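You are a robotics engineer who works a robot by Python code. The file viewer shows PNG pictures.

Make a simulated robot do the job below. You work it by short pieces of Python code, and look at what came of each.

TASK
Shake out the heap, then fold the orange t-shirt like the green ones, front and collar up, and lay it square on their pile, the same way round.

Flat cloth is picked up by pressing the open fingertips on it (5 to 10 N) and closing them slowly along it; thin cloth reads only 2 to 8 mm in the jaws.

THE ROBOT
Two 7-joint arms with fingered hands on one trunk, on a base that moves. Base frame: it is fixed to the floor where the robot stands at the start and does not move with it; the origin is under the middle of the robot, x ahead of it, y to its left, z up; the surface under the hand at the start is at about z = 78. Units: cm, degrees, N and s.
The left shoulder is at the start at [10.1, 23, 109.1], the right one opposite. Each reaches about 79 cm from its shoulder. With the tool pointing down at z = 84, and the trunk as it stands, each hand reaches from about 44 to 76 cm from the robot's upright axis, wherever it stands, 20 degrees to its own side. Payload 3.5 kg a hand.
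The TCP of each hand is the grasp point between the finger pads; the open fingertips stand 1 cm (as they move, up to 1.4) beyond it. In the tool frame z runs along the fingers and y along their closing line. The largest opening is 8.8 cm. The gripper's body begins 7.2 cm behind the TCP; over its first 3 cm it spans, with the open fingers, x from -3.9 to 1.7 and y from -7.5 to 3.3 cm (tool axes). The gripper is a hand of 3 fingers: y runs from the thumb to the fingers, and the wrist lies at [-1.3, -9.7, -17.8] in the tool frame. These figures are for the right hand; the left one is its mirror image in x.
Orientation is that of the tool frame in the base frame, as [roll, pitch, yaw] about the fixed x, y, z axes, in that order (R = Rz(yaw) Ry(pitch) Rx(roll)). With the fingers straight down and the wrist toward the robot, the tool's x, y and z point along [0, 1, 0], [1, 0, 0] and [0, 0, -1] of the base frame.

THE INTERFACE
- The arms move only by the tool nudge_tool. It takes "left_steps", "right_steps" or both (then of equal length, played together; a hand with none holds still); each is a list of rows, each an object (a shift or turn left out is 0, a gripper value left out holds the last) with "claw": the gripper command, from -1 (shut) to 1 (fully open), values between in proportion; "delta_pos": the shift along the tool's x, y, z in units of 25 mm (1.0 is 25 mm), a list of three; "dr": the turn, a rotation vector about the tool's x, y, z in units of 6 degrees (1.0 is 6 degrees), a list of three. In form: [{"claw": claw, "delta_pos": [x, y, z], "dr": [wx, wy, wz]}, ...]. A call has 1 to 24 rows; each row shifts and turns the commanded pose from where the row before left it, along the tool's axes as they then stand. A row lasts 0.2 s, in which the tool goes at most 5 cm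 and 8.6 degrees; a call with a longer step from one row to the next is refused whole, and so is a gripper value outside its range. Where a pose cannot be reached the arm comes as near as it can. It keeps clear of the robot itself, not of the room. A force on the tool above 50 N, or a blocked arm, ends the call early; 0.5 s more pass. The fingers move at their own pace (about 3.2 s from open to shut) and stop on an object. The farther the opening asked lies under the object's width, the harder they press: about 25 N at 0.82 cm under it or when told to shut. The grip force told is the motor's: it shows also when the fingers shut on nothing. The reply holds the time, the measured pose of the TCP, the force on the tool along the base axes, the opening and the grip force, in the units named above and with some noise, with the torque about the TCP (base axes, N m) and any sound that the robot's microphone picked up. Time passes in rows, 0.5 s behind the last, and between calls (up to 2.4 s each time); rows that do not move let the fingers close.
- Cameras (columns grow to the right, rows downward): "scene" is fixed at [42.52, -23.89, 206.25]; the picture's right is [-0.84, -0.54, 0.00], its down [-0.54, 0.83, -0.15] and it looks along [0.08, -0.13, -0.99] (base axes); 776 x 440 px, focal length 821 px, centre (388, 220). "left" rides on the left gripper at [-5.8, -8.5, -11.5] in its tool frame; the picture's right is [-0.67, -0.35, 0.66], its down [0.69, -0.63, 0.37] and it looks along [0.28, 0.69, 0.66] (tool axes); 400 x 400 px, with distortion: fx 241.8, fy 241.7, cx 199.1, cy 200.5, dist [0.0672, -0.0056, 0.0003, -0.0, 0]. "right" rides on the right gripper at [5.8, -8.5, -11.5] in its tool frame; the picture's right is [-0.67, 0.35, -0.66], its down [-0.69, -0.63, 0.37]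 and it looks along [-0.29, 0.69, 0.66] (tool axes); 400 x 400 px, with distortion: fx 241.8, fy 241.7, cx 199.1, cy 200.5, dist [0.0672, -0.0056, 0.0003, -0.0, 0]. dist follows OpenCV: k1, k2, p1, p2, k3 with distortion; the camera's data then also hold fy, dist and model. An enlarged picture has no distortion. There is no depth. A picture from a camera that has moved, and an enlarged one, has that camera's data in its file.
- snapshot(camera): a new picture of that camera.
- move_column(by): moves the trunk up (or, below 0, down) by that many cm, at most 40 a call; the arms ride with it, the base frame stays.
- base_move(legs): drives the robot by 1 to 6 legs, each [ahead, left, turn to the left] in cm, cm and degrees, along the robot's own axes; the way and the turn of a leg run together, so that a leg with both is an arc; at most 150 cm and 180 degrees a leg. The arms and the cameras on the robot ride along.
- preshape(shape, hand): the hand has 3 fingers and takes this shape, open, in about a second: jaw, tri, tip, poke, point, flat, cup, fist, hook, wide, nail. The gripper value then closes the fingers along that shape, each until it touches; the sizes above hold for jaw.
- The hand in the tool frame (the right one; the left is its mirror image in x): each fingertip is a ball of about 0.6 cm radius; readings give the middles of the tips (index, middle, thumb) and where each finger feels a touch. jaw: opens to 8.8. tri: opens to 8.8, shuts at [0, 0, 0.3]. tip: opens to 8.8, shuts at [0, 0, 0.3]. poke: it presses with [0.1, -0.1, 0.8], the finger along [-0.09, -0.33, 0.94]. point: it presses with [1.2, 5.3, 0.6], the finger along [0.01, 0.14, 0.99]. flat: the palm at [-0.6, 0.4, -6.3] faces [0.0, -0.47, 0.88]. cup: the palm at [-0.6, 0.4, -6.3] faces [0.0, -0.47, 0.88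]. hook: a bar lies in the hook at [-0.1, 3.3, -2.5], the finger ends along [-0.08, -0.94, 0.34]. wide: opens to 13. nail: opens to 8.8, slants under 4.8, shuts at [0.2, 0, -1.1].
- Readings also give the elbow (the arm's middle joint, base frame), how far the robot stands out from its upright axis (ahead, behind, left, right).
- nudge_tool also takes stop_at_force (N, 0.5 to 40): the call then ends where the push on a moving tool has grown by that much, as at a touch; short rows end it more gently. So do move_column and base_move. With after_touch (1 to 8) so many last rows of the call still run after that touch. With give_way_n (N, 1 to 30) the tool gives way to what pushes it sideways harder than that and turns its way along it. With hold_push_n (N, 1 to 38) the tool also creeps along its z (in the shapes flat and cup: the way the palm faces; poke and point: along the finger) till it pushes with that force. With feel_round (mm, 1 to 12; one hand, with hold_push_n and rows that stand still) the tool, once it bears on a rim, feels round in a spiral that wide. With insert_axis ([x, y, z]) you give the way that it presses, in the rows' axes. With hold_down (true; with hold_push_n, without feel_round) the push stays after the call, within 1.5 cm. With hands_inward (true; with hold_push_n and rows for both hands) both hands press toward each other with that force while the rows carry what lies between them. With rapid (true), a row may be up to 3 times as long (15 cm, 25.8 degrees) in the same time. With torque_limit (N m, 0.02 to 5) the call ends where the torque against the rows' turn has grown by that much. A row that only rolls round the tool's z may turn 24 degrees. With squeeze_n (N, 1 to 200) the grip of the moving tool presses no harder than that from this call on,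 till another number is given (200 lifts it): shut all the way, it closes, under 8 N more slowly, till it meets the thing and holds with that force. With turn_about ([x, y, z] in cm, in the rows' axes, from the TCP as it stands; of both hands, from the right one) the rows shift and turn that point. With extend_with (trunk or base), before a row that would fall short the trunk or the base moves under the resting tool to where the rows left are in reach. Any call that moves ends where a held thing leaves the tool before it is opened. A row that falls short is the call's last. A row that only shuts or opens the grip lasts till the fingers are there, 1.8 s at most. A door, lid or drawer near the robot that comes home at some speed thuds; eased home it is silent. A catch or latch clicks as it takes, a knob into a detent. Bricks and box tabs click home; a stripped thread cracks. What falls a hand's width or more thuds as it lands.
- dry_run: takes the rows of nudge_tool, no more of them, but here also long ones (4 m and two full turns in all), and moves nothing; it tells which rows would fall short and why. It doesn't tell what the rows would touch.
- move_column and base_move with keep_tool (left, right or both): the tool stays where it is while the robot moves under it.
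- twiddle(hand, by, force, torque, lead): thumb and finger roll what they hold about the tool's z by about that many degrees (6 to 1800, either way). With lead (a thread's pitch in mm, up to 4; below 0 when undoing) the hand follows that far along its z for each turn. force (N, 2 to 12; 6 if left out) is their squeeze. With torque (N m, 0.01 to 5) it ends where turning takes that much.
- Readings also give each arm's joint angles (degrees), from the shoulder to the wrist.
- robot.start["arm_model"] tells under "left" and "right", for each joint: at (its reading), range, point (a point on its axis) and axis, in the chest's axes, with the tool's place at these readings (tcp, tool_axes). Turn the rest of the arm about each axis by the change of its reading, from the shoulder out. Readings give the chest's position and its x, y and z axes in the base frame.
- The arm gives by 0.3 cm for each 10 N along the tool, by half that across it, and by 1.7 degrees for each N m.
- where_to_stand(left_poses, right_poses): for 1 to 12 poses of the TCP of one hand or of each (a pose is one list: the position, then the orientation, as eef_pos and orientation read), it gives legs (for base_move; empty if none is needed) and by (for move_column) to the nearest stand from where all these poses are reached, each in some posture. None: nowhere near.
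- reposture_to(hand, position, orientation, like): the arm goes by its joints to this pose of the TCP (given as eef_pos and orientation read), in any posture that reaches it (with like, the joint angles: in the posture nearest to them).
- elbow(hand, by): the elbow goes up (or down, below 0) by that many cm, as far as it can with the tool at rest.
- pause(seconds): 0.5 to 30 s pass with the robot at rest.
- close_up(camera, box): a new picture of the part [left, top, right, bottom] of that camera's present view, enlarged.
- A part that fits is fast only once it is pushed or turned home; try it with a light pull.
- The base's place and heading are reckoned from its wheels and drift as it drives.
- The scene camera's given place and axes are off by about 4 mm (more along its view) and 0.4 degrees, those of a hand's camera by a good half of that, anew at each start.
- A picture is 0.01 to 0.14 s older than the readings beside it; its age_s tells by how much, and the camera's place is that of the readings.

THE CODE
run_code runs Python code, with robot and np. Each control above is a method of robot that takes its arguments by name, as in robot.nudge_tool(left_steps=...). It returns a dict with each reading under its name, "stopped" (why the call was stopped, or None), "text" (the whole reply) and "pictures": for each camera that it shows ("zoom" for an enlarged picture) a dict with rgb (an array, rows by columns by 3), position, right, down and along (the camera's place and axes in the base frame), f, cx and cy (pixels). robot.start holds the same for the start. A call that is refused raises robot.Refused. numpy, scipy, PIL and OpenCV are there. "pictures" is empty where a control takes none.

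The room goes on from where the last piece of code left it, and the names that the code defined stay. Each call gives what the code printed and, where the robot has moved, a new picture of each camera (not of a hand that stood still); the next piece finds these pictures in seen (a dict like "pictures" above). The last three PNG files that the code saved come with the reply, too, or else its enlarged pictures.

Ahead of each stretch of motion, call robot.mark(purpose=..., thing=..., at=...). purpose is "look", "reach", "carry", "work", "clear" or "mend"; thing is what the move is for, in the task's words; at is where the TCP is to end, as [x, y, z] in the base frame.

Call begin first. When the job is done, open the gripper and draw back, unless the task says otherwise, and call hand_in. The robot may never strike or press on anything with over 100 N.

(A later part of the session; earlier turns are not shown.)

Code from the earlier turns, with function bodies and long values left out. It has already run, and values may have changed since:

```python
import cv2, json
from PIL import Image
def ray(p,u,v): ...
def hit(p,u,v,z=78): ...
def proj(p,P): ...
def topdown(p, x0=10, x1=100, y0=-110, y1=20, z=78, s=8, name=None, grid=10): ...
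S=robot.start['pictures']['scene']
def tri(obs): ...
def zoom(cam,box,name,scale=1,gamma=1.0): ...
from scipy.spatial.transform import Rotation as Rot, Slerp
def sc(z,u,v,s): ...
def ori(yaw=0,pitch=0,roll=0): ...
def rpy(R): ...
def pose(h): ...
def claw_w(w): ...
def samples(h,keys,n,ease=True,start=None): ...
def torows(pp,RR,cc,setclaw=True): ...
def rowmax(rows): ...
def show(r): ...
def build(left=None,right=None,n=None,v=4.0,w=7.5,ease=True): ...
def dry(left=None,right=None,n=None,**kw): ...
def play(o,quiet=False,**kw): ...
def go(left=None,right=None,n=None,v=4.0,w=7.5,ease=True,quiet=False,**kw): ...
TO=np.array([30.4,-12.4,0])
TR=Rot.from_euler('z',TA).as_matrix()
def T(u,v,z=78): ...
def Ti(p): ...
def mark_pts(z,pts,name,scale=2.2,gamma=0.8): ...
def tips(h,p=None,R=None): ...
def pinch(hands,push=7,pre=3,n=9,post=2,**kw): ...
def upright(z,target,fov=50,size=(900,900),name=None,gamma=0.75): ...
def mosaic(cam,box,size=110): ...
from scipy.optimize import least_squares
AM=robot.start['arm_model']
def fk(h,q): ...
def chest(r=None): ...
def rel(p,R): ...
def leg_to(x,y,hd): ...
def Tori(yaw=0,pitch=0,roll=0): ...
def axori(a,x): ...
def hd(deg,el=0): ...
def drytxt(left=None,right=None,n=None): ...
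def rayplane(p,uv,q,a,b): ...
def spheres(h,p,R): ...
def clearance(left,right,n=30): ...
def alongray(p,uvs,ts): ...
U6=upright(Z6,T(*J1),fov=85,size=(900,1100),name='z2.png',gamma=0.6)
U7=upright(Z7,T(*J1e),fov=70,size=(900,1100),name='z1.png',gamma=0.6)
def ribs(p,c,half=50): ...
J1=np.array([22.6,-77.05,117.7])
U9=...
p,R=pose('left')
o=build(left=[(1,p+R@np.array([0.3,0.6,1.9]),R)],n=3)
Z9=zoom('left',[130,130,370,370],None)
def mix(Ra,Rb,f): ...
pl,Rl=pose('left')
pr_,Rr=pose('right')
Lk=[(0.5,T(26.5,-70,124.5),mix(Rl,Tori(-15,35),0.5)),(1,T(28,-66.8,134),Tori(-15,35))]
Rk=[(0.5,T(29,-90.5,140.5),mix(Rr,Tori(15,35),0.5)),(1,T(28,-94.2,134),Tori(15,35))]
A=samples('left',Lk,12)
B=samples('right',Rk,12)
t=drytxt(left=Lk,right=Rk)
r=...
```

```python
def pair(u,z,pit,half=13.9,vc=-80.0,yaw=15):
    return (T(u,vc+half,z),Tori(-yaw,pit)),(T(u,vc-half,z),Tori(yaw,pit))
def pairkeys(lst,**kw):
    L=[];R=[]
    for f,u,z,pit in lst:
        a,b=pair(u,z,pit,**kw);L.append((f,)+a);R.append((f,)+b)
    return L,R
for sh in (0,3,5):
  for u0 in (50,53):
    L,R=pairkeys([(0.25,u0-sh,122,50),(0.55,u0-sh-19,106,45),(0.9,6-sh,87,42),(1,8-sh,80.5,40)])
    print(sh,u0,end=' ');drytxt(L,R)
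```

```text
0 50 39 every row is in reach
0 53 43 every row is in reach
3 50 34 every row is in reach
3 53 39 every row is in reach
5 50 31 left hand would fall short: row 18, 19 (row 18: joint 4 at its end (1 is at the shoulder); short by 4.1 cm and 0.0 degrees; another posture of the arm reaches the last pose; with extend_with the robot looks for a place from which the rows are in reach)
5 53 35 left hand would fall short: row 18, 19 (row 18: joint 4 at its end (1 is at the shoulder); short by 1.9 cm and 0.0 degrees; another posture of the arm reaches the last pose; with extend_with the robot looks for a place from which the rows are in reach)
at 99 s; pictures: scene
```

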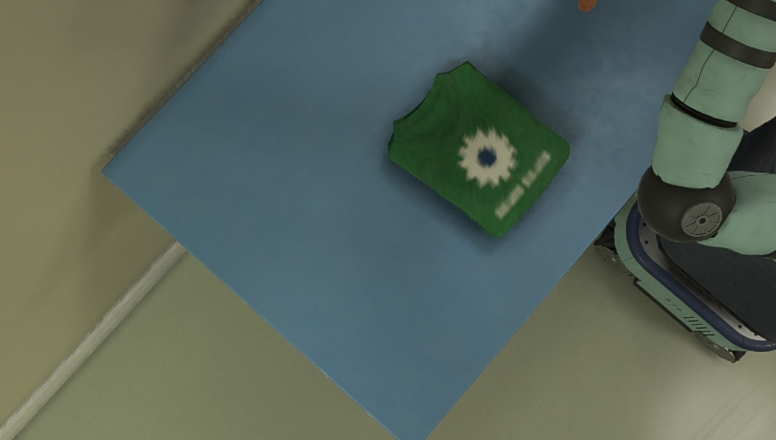

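```python
print(Ti(hit(S,587,5,92)),Ti(hit(S,587,5,112)))
def worldrows(h,deltas):
    p,R=pose(h);return [{'delta_pos':[round(float(x),4) for x in R.T@(TR@np.array(d,float))/2.5]} for d in deltas]
D=[(5,0,8),(0,0,0),(-7,0,-11),(0,0,0),(7,0,11),(0,0,0),(-7,0,-11),(0,0,0),(2,0,2),(0,0,0)]
robot.mark(purpose='work',thing='orange t-shirt (shake it out)',at=list(T(28,-66.8,133).round(1)))
r=play({'left':worldrows('left',D),'right':worldrows('right',D)},rapid=True)
```

```text
[ 24.06941023 -65.78698976  92.        ] [ 22.24338829 -55.95803858 112.        ]
left [48.43, -82.58, 133.07] [145.1, -0.3, 66.7] F [-0.6, 1.2, -0.7] w 0.0 g 25.2 elb [24.8, -52.7, 124.7] q [91.6, 57.7, -34.4, 100.5, 79.8, -90.1, 69.5]
right [44.54, -109.65, 132.98] [144.8, 0.1, 96.5] F [0.3, 1.0, -0.9] w 0.0 g 25.0 elb [15.71, -129.6, 121.3] q [86.5, 49.0, -23.4, 100.4, 76.7, -100.2, 68.2]
t 101.9 stopped None base [-11.66, -87.92, -8.0] chest [-11.09, -87.97, 117.6] trunk [-25.2, 20.2]
  | left joints allow a turn about the tool's z of: [120.0, -70.0] | right joints allow a turn about the tool's z of: [70.0, -120.0]
at 102 s; pictures: scene, right, left
```

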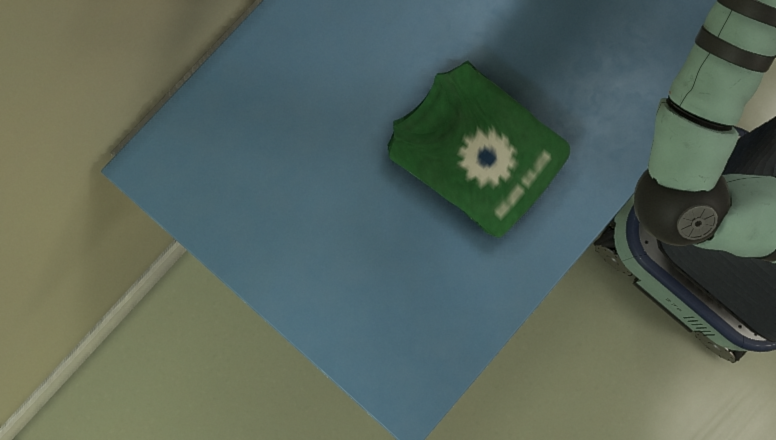

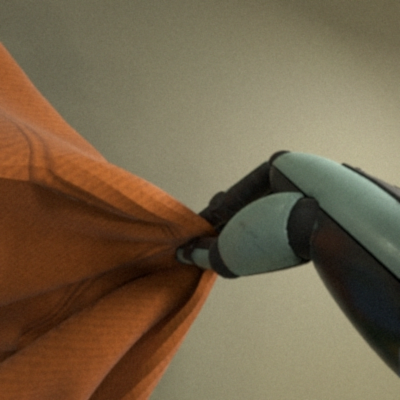

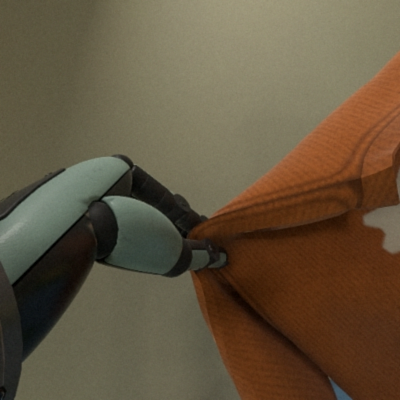

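```python
def bylen(pts,start):
    P=np.array([start]+[p[:2] for p in pts],float);s=np.cumsum(np.linalg.norm(np.diff(P,axis=0),axis=1));return [(f,)+tuple(p) for f,p in zip(s/s[-1],pts)]
lst=bylen([(45,129,45),(52.5,123.5,50),(50,118.5,50),(40,110.5,47),(28,100.5,44),(17,92.5,42),(9,88,40)],(28,133))
L,R=pairkeys(lst,vc=-79.8)
o=build(L,R,24);print(rowmax(o['left']),rowmax(o['right']))
t=robot.dry_run(left_steps=o['left'],right_steps=o['right'])['text'].split('\n')[0];print(t)
if 'every row' in t:
    robot.mark(purpose='work',thing='orange t-shirt (lay it flat, face down)',at=list(T(9,-66,81).round(1)))
    r=play(o)
```

```text
(np.float64(4.431467096233481), np.float64(2.1784229341429544)) (np.float64(4.43213942413819), np.float64(2.1135693884989912))
every row is in reach
left [29.92, -79.04, 87.98] [139.8, 0.1, 67.0] F [-1.8, 0.6, 0.4] w 0.0 g 26.0 elb [-5.8, -49.1, 91.4] q [-6.5, 33.0, -30.2, 133.6, -14.8, -44.2, 59.1]
right [25.82, -106.44, 88.08] [140.1, -0.1, 96.9] F [1.1, 2.0, -1.1] w 0.0 g 24.7 elb [-17.6, -123.4, 89.9] q [-7.9, 26.0, -29.3, 133.4, -11.5, -44.0, 49.4]
t 110.6 stopped None base [-11.66, -87.92, -8.0] chest [-11.34, -87.91, 117.6] trunk [-25.2, 20.2]
  | left joints allow a turn about the tool's z of: [130.0, -40.0] | right joints allow a turn about the tool's z of: [30.0, -140.0]
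at 111 s; pictures: scene, right, left
```

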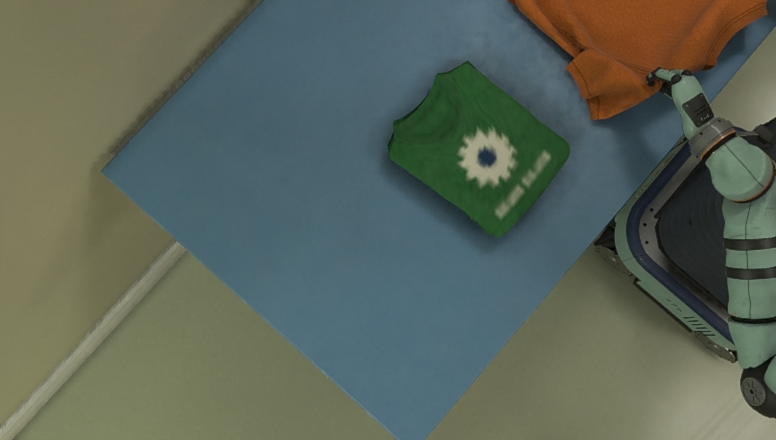

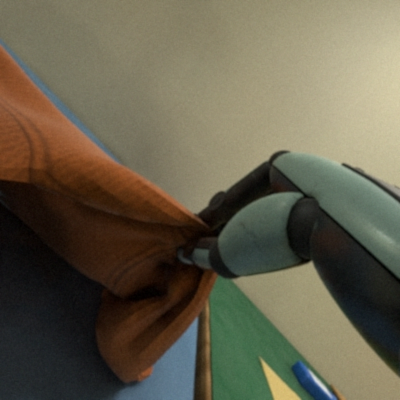

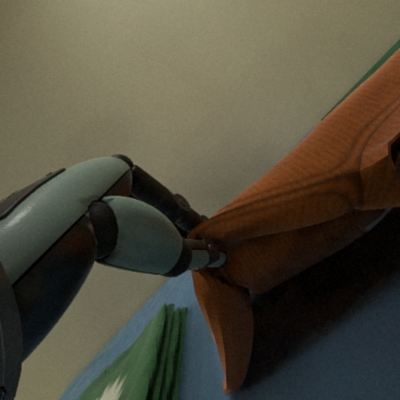

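```python
def tdT(views,u0=-8,u1=70,v0=-112,v1=-28,z=78.4,s=12,name=None,gamma=0.7,grid=5):
    H=int((u1-u0)*s);W=int((v1-v0)*s);r_,c_=np.mgrid[0:H,0:W]
    P=np.stack([u1-r_/s,v1-c_/s,np.full(r_.shape,z,float)],-1)@TR.T+TO
    out=np.zeros((H,W,3),np.uint8)
    for vw in views:
        for q in vw.get('tiles',[vw]):
            D=P-np.array(q['position']);cosang=(D@np.array(q['along']))/np.linalg.norm(D,axis=-1)
            uv=proj(q,P).astype(np.float32);h_,w_=q['rgb'].shape[:2]
            m=(uv[...,0]>=1)&(uv[...,0]<w_-2)&(uv[...,1]>=1)&(uv[...,1]<h_-2)&(cosang>0.6)
            im=cv2.remap(np.ascontiguousarray(q['rgb']),uv[...,0],uv[...,1],cv2.INTER_CUBIC);out[m]=im[m]
    out=(255*(out/255.)**gamma).astype(np.uint8)
    if grid:
        ov=out.copy()
        for x in range(int(np.ceil(u0/grid)*grid),int(u1)+1,grid): cv2.line(ov,(0,int((u1-x)*s)),(W,int((u1-x)*s)),(255,255,255),1)
        for y in range(int(np.ceil(v0/grid)*grid),int(v1)+1,grid): cv2.line(ov,(int((v1-y)*s),0),(int((v1-y)*s),H),(255,255,255),1)
        out=cv2.addWeighted(ov,0.2,out,0.8,0)
        for x in range(int(np.ceil(u0/grid)*grid),int(u1)+1,grid): cv2.putText(out,str(x),(2,int((u1-x)*s)-2),0,0.45,(255,255,0),1)
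        for y in range(int(np.ceil(v0/grid)*grid),int(v1)+1,grid): cv2.putText(out,str(y),(int((v1-y)*s)+2,12),0,0.45,(255,255,0),1)
    if name: Image.fromarray(out).save(name)
    return out
MS=mosaic('scene',[370,0,776,250],240)
tdT([MS],name='z1.png')
ML=mosaic('left',[110,100,400,400],170)
UL5=upright(ML,T(11,-73,84),fov=90,size=(1100,800),name='z2.png',gamma=0.55)
MR=mosaic('right',[0,100,290,400],170)
UR5=upright(MR,T(11,-87,84),fov=90,size=(1100,800),name='z3.png',gamma=0.55)
```

```text
at 111 s; pictures: z1.png, z2.png, z3.png
```

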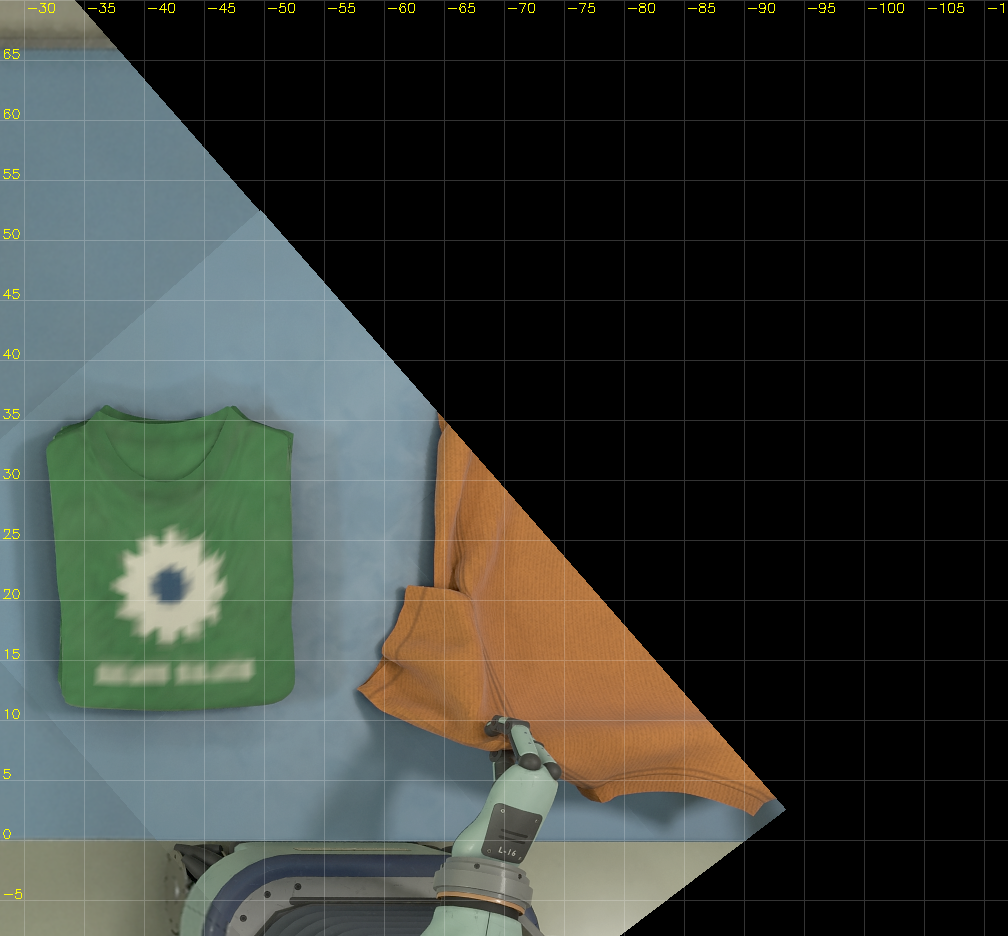

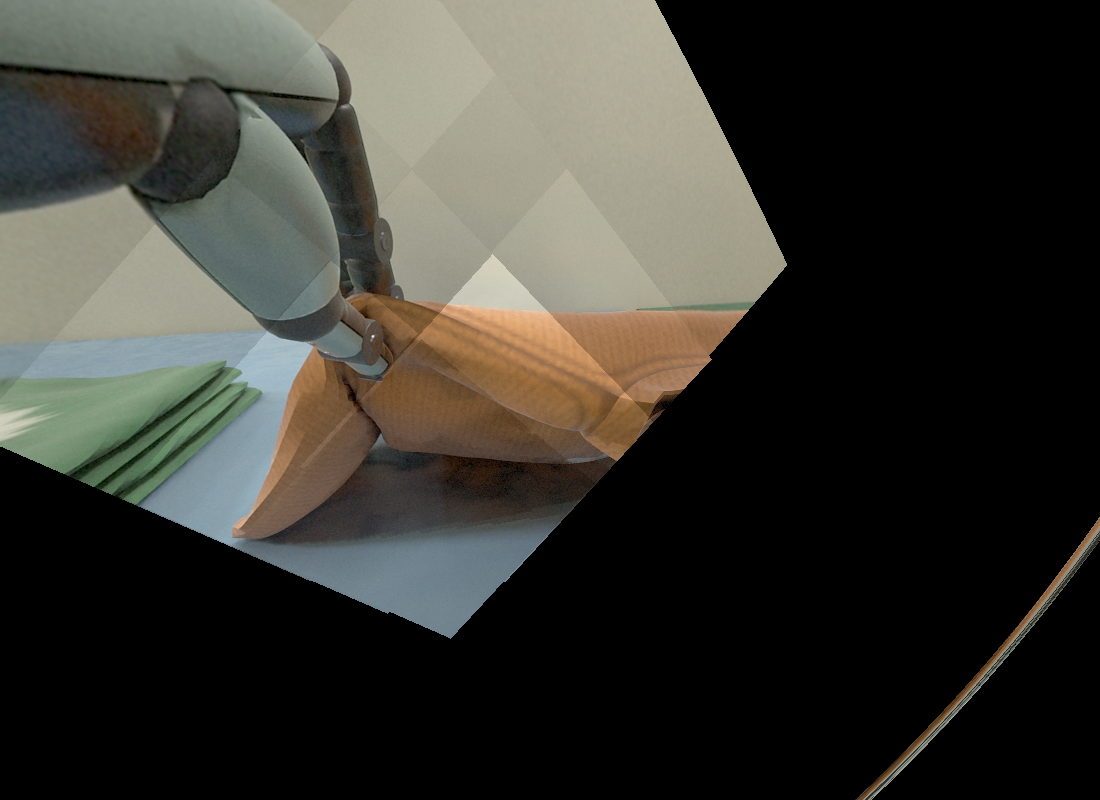

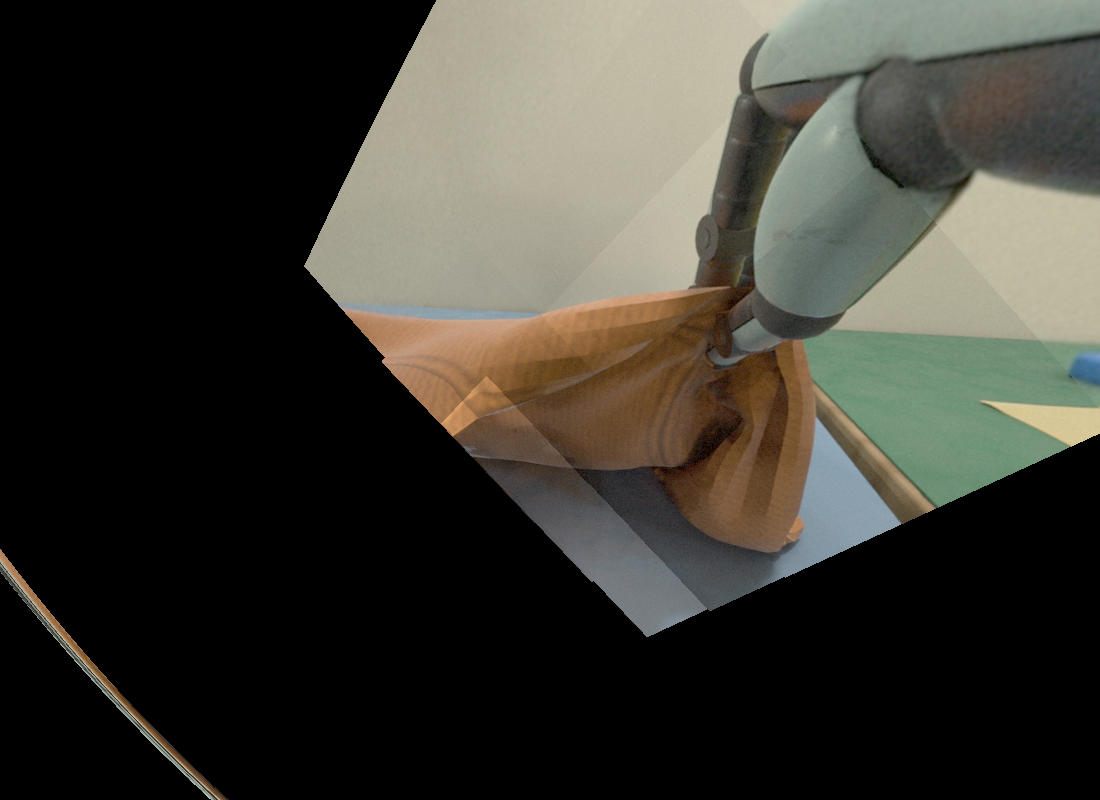

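```python
L,R=pairkeys([(0.6,9.2,82.5,33),(1,8.0,80.0,28)],vc=-79.8,half=14.0)
t=drytxt(L,R)
if 'every row' in t:
    r=go(L,R,n=9)
    MS=mosaic('scene',[370,0,776,250],240)
    tdT([MS],name='z1.png')
    ML=mosaic('left',[110,60,400,400],170)
    UL5=upright(ML,T(20,-73,78),fov=80,size=(1200,700),name='z2.png',gamma=0.55)
    MR=mosaic('right',[0,60,290,400],170)
    UR5=upright(MR,T(20,-87,78),fov=80,size=(1200,700),name='z3.png',gamma=0.55)
```

```text
3 every row is in reach
left [28.84, -78.64, 80.08] [152.1, 0.1, 66.7] F [-2.0, 1.1, 1.6] w 0.0 g 25.7 elb [-4.8, -48.9, 91.5] q [-4.7, 34.0, -34.0, 125.2, -7.8, -47.4, 58.6]
right [24.86, -106.38, 80.02] [151.8, -0.1, 96.9] F [0.5, 0.9, 0.7] w 0.0 g 25.1 elb [-17.0, -123.5, 89.9] q [-6.8, 26.3, -32.0, 124.2, -6.9, -46.7, 49.8]
t 113.3 stopped None base [-11.66, -87.92, -8.0] chest [-11.36, -87.92, 117.63] trunk [-25.2, 20.2]
  | left joints allow a turn about the tool's z of: [290.0, -50.0] | right joints allow a turn about the tool's z of: [30.0, -130.0]
at 113 s; pictures: scene, right, left, z1.png, z2.png, z3.png
```

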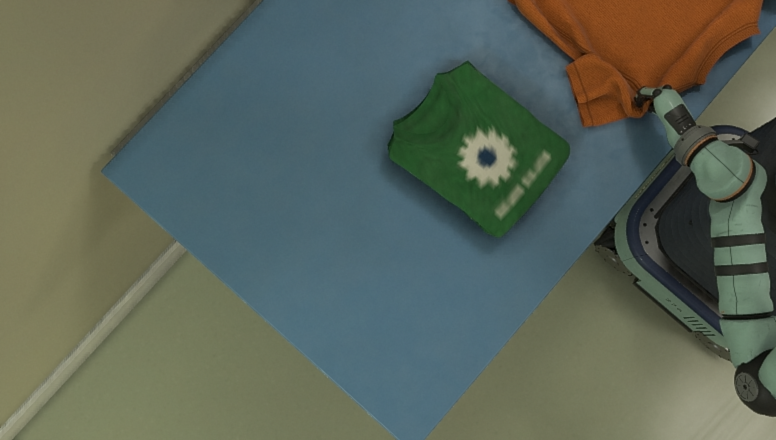

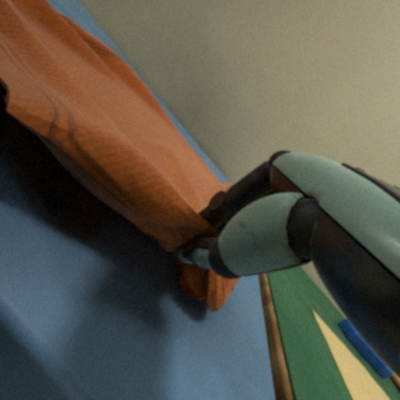

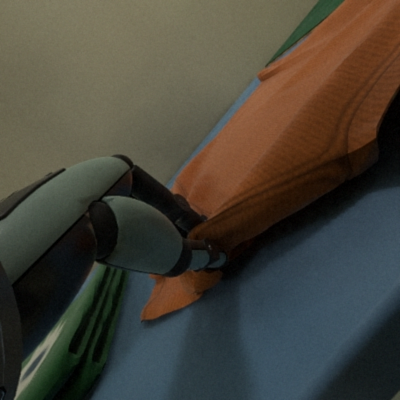

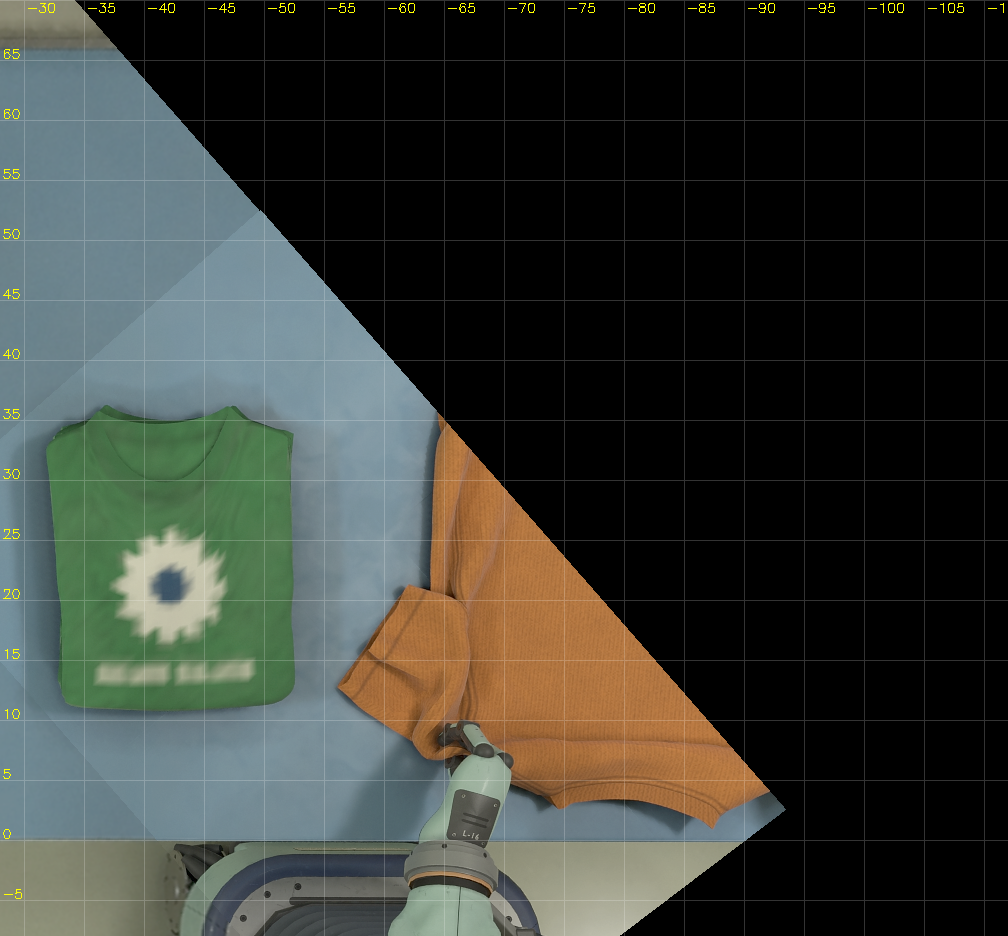

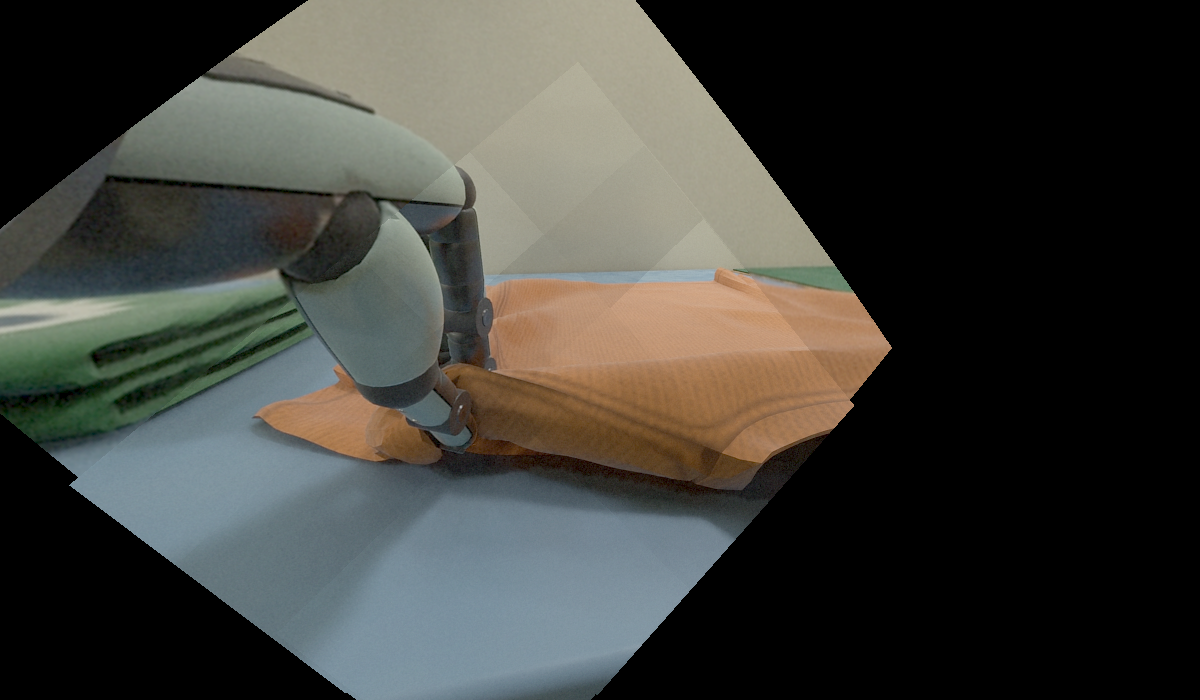

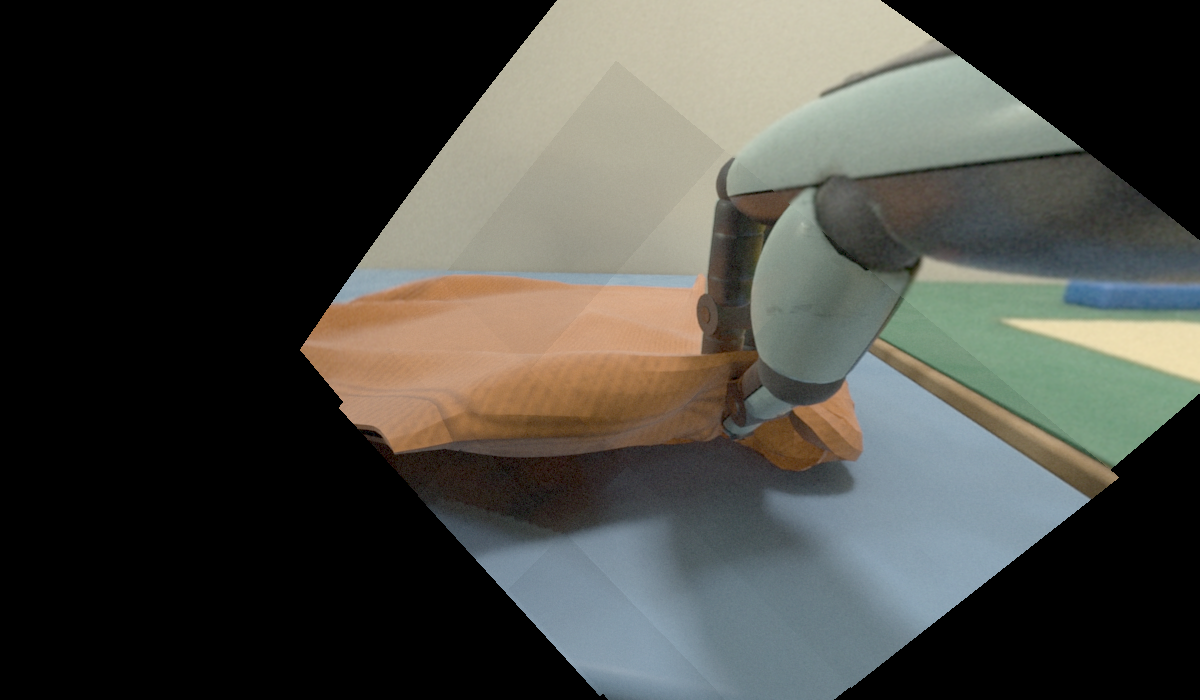

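```python
Lk=[(0.3,T(7.7,-65.6,81.0),Tori(-15,20),claw_w(3.6)),(0.5,T(7,-65,87),Tori(-17,12),claw_w(4.5)),(1,T(13,-63,103),Tori(-25,-5),claw_w(5))]
Rk=[(0.3,T(7.7,-94,81.0),Tori(15,20),claw_w(3.6)),(0.5,T(7,-94.6,87),Tori(17,12),claw_w(4.5)),(1,T(13,-96.5,103),Tori(25,-5),claw_w(5))]
t=drytxt(Lk,Rk)
if 'every row' in t:
    o=build(Lk,Rk,17)
    for h in o:
        for x in o[h]: x['claw']=max(x['claw'],round(claw_w(3.6),3))
    robot.mark(purpose='clear',thing='orange t-shirt (laid flat)',at=list(T(13,-63,103).round(1)))
    r=play(o)
```

```text
11 every row is in reach
left [34.28, -76.64, 102.98] [-174.9, 0.0, 56.8] F [-1.5, 0.5, -0.3] w 4.91 g 0.0 elb [19.8, -48.8, 105.6] q [48.1, 50.1, -19.3, 127.2, 103.5, -124.7, 78.7]
right [29.53, -109.73, 102.99] [-174.6, 0.2, 106.3] F [-0.4, 0.0, 0.2] w 4.95 g 0.0 elb [9.4, -130.4, 102.5] q [48.0, 39.5, -16.4, 126.6, 106.7, -140.1, 86.7]
t 117.2 stopped None base [-11.66, -87.92, -8.0] chest [-11.12, -87.94, 117.64] trunk [-25.2, 20.2]
  | left joints allow a turn about the tool's z of: [100.0, -70.0] | right joints allow a turn about the tool's z of: [120.0, -100.0]
at 117 s; pictures: scene, right, left
```

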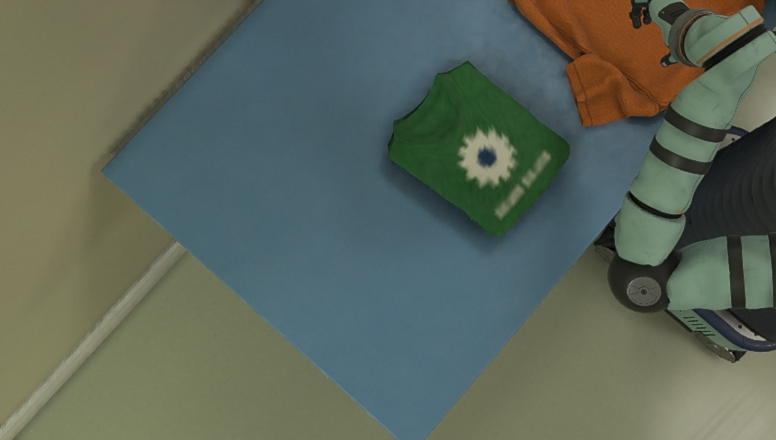

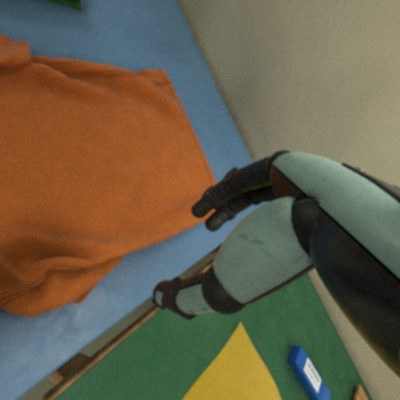

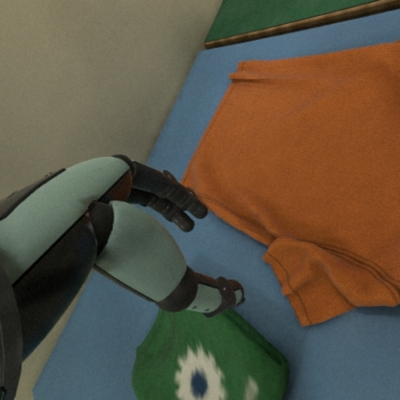

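```python
ML=mosaic('left',[130,0,400,400],130)
MR=mosaic('right',[0,0,260,400],130)
tdT([ML],name='z1.png',z=78.8);tdT([MR],name='z2.png',z=78.8)
V1=upright(ML,T(32,-78,78),fov=62,size=(1200,900),name='z3.png',gamma=0.7)
ML_flat,MR_flat=ML,MR
```

```text
at 117 s; pictures: z1.png, z2.png, z3.png
```

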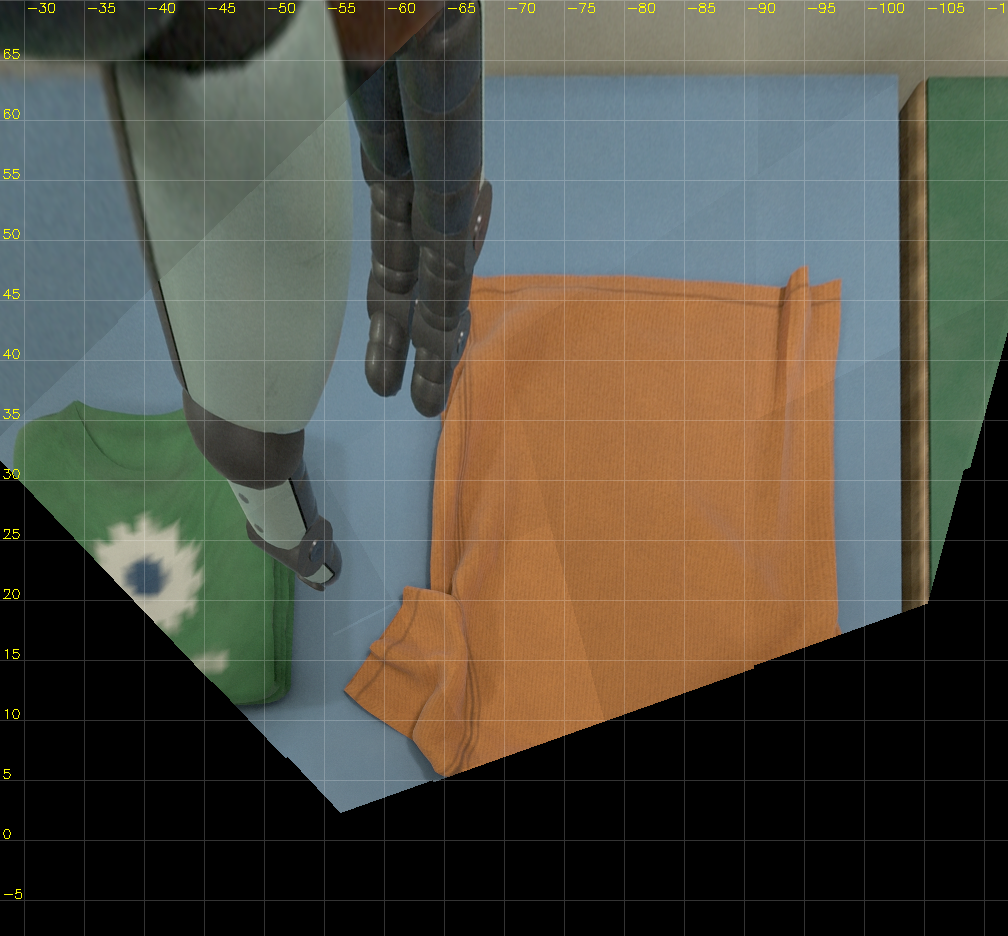

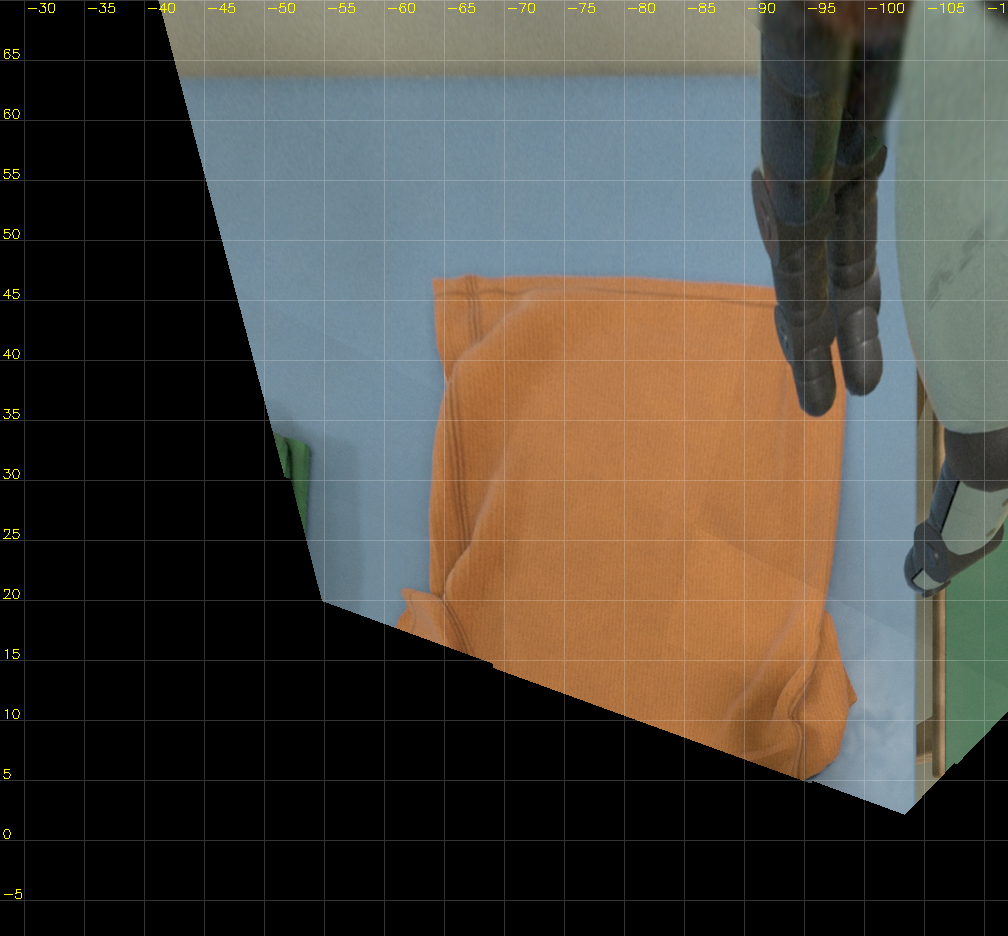

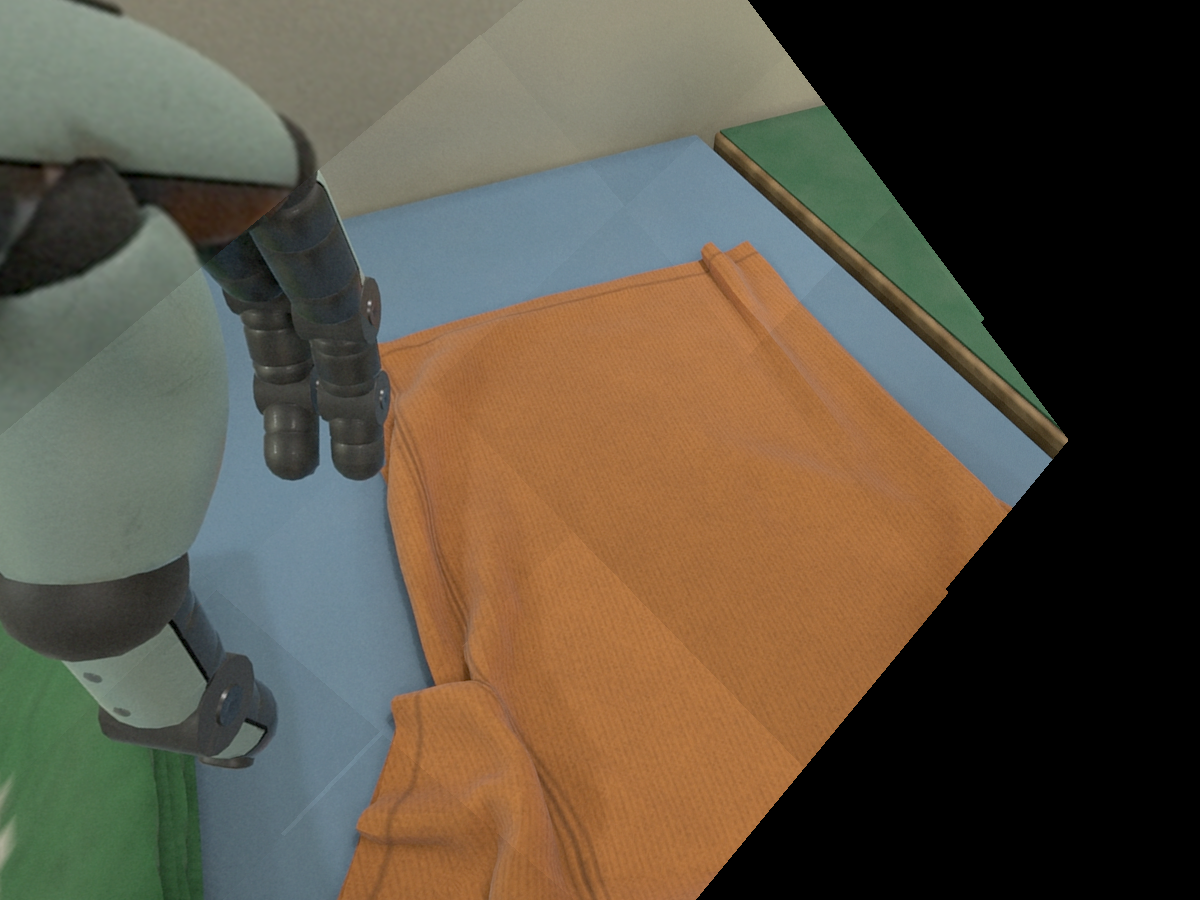

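```python
V2=upright(MR,T(13,-96,78),fov=40,size=(1100,900),name='z1.png',gamma=0.65)
V3=upright(MR,T(36,-70,78),fov=42,size=(1100,900),name='z2.png',gamma=0.65)
MS=mosaic('scene',[370,0,776,250],200)
tdT([MS],u0=-3,u1=42,v0=-90,v1=-28,s=18,z=78.8,name='z3.png')
```

```text
at 117 s; pictures: z1.png, z2.png, z3.png
```

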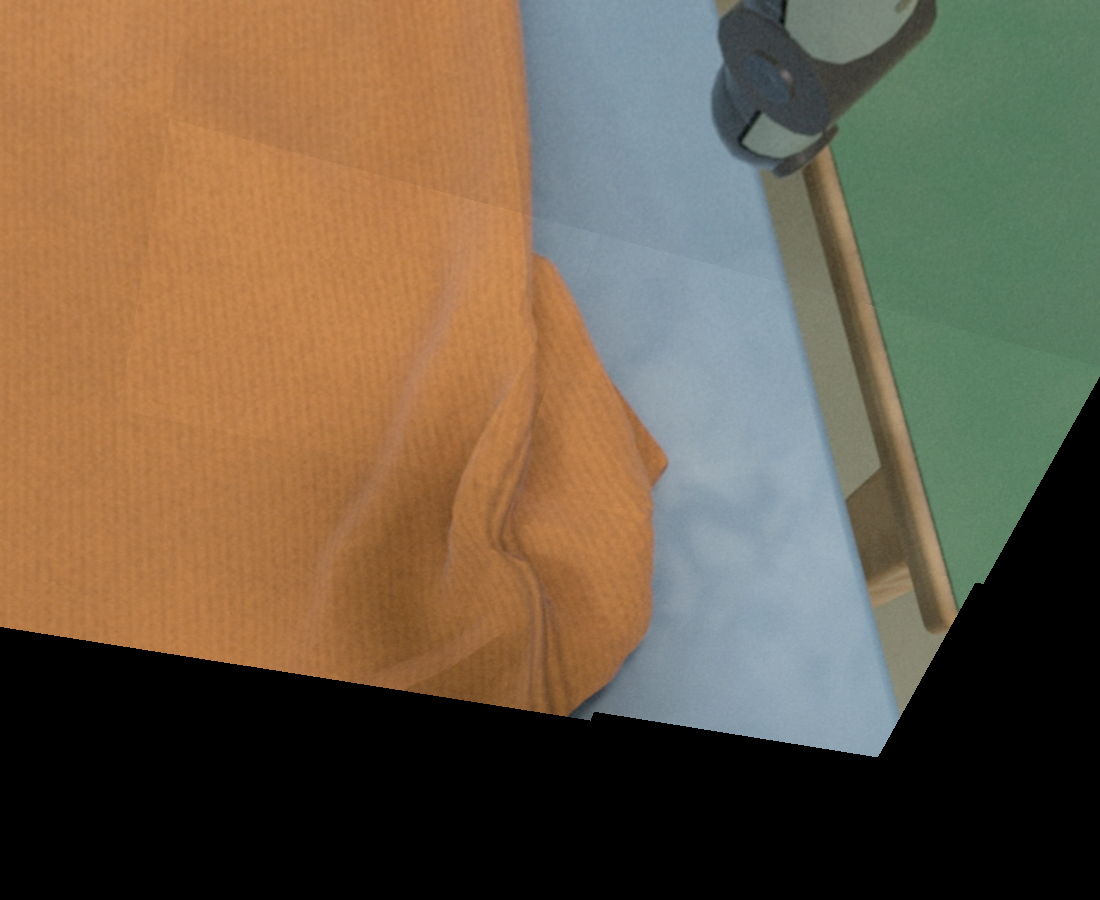

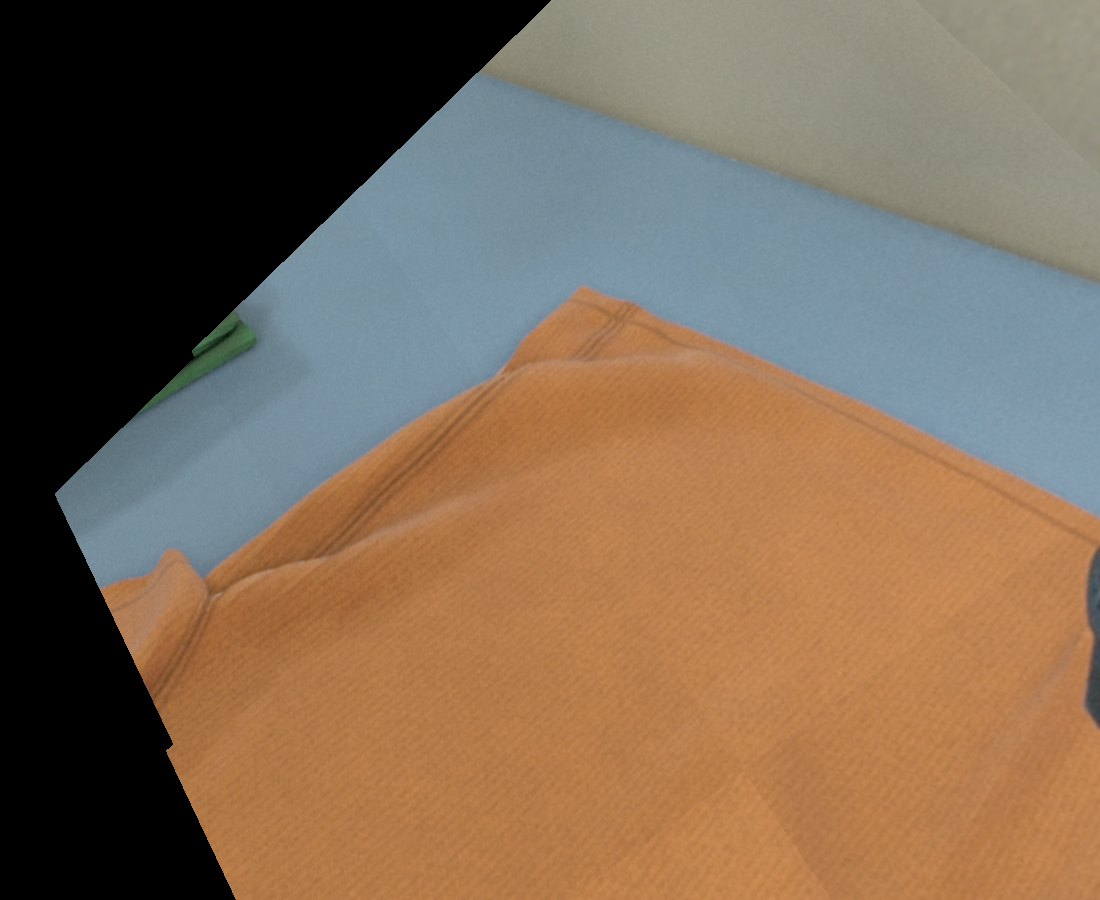

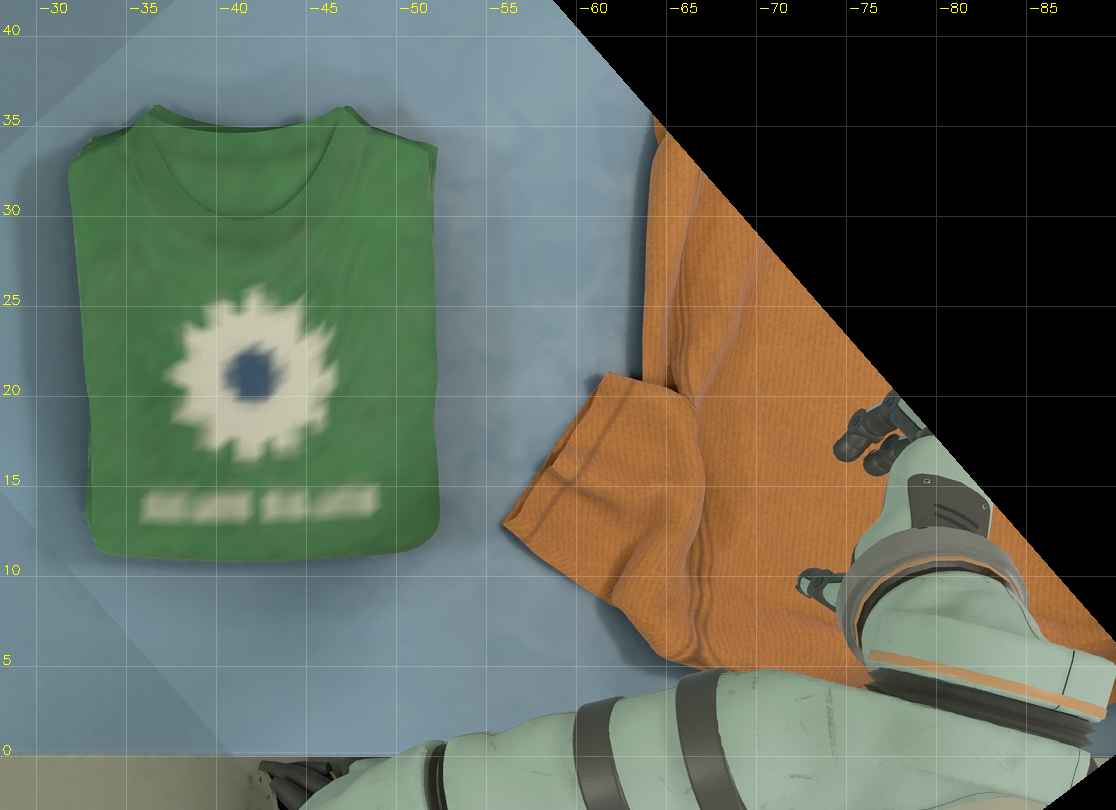

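```python
def chest_model(dz,u=-31.5,v=-80.5):
    th=np.radians(14-0.75*dz);x=-3.27+34.4*np.sin(th);z=106.9+dz+34.4*(np.cos(th)-np.cos(np.radians(14)))
    return T(u+x,v,z),TR@Rot.from_euler('y',th).as_matrix()
def ik(h,p,R,ch,tries=8,seed=0):
    c,C=ch;pc=C.T@(p-c);Rc=C.T@R;rg=np.array(AM[h]['range']);lo,hi=rg[:,0]+3,rg[:,1]-3;rs=np.random.RandomState(seed);sols=[]
    def f(q):
        a,b,_=fk(h,q);return np.r_[a-pc,Rot.from_matrix(b@Rc.T).as_rotvec()*20]
    for i in range(tries):
        q0=np.clip(np.array([60,50,-40,90,60,-80,80.])+rs.randn(7)*30*(i>0),lo+1,hi-1)
        s=least_squares(f,q0,bounds=(lo,hi),max_nfev=40)
        if s.cost<0.02: sols.append((s.x,Ti(c+C@fk(h,s.x)[2][3])))
        if len(sols)>=2: break
    return sols
def tilt(R,deg):  # turn about the closing axis so that the fingers point away from the robot
    y=R[:,1];fw=TR@np.array([1,0,0.]);Ra=Rot.from_rotvec(y*np.radians(deg)).as_matrix()@R
    return Ra if Ra[:,2]@fw>R[:,2]@fw else Rot.from_rotvec(-y*np.radians(deg)).as_matrix()@R
def wd(h,p,R,ch):
    s=1 if h=='right' else -1
    return np.linalg.norm(p+R@np.array([-1.3*s,-9.7,-17.8])-(ch[0]+ch[1]@np.array([5.2,-23.1*s,3.0])))
tests=[('right',T(44.5,-97,79),tilt(Tori(70),22)),('right',T(44.5,-84,80),tilt(Tori(70),22)),('left',T(12,-98,79),Tori(-75)),('left',T(12,-82,80),Tori(-75)),
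       ('left',T(45,-65,79),tilt(Tori(-70),22)),('left',T(45,-77,80),tilt(Tori(-70),22)),('right',T(15,-60,79),Tori(65)),('right',T(15,-82,81),Tori(80)),
       ('left',T(6,-73,79),Tori(-40)),('left',T(44,-73,82),Tori(-25,35))]
for dz,u in [(-5,-31.5),(-8,-31.5),(0,-28),(-4,-28)]:
    ch=chest_model(dz,u);print(dz,u,[round(wd(h,p,R,ch),1) for h,p,R in tests])
ch=chest_model(-6)
for h,p,R in tests:
    s=ik(h,p,R,ch,4);print(h,Ti(p).round(0),[(q.round(0).tolist(),e.round(0).tolist()) for q,e in s[:1]])
```

```text
-5 -31.5 [np.float64(54.9), np.float64(56.1), np.float64(42.9), np.float64(33.1), np.float64(55.4), np.float64(56.6), np.float64(46.2), np.float64(35.3), np.float64(20.5), np.float64(48.4)]
-8 -31.5 [np.float64(53.2), np.float64(54.6), np.float64(41.6), np.float64(31.6), np.float64(53.7), np.float64(55.1), np.float64(45.0), np.float64(33.8), np.float64(18.6), np.float64(46.4)]
0 -28 [np.float64(54.7), np.float64(55.9), np.float64(43.3), np.float64(33.4), np.float64(55.2), np.float64(56.3), np.float64(46.6), np.float64(35.3), np.float64(22.0), np.float64(49.0)]
-4 -28 [np.float64(52.0), np.float64(53.3), np.float64(41.0), np.float64(30.6), np.float64(52.5), np.float64(53.8), np.float64(44.4), np.float64(32.6), np.float64(18.3), np.float64(45.8)]
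right [ 44. -97.  79.] [([93.0, 49.0, -70.0, 59.0, 115.0, -53.0, -40.0], [10.0, -116.0, 98.0])]
right [ 44. -84.  80.] [([89.0, 25.0, -39.0, 51.0, 83.0, -70.0, -24.0], [11.0, -105.0, 93.0])]
left [ 12. -98.  79.] [([90.0, 17.0, -63.0, 99.0, 82.0, -80.0, 45.0], [11.0, -60.0, 91.0])]
left [ 12. -82.  80.] [([78.0, 44.0, -53.0, 123.0, 93.0, -83.0, 39.0], [8.0, -45.0, 91.0])]
left [ 45. -65.  79.] [([94.0, 46.0, -68.0, 56.0, 113.0, -54.0, -39.0], [10.0, -46.0, 98.0])]
left [ 45. -77.  80.] [([92.0, 26.0, -47.0, 48.0, 89.0, -66.0, -26.0], [12.0, -55.0, 94.0])]
right [ 15. -60.  79.] [([94.0, 12.0, -64.0, 90.0, 78.0, -80.0, 53.0], [11.0, -98.0, 92.0])]
right [ 15. -82.  81.] [([77.0, 49.0, -49.0, 119.0, 102.0, -81.0, 24.0], [7.0, -119.0, 91.0])]
left [  6. -73.  79.] []
left [ 44. -73.  82.] [([70.0, 39.0, -40.0, 83.0, 36.0, -42.0, 48.0], [7.0, -46.0, 87.0])]
at 117 s; pictures: none, as the robot has not moved
```

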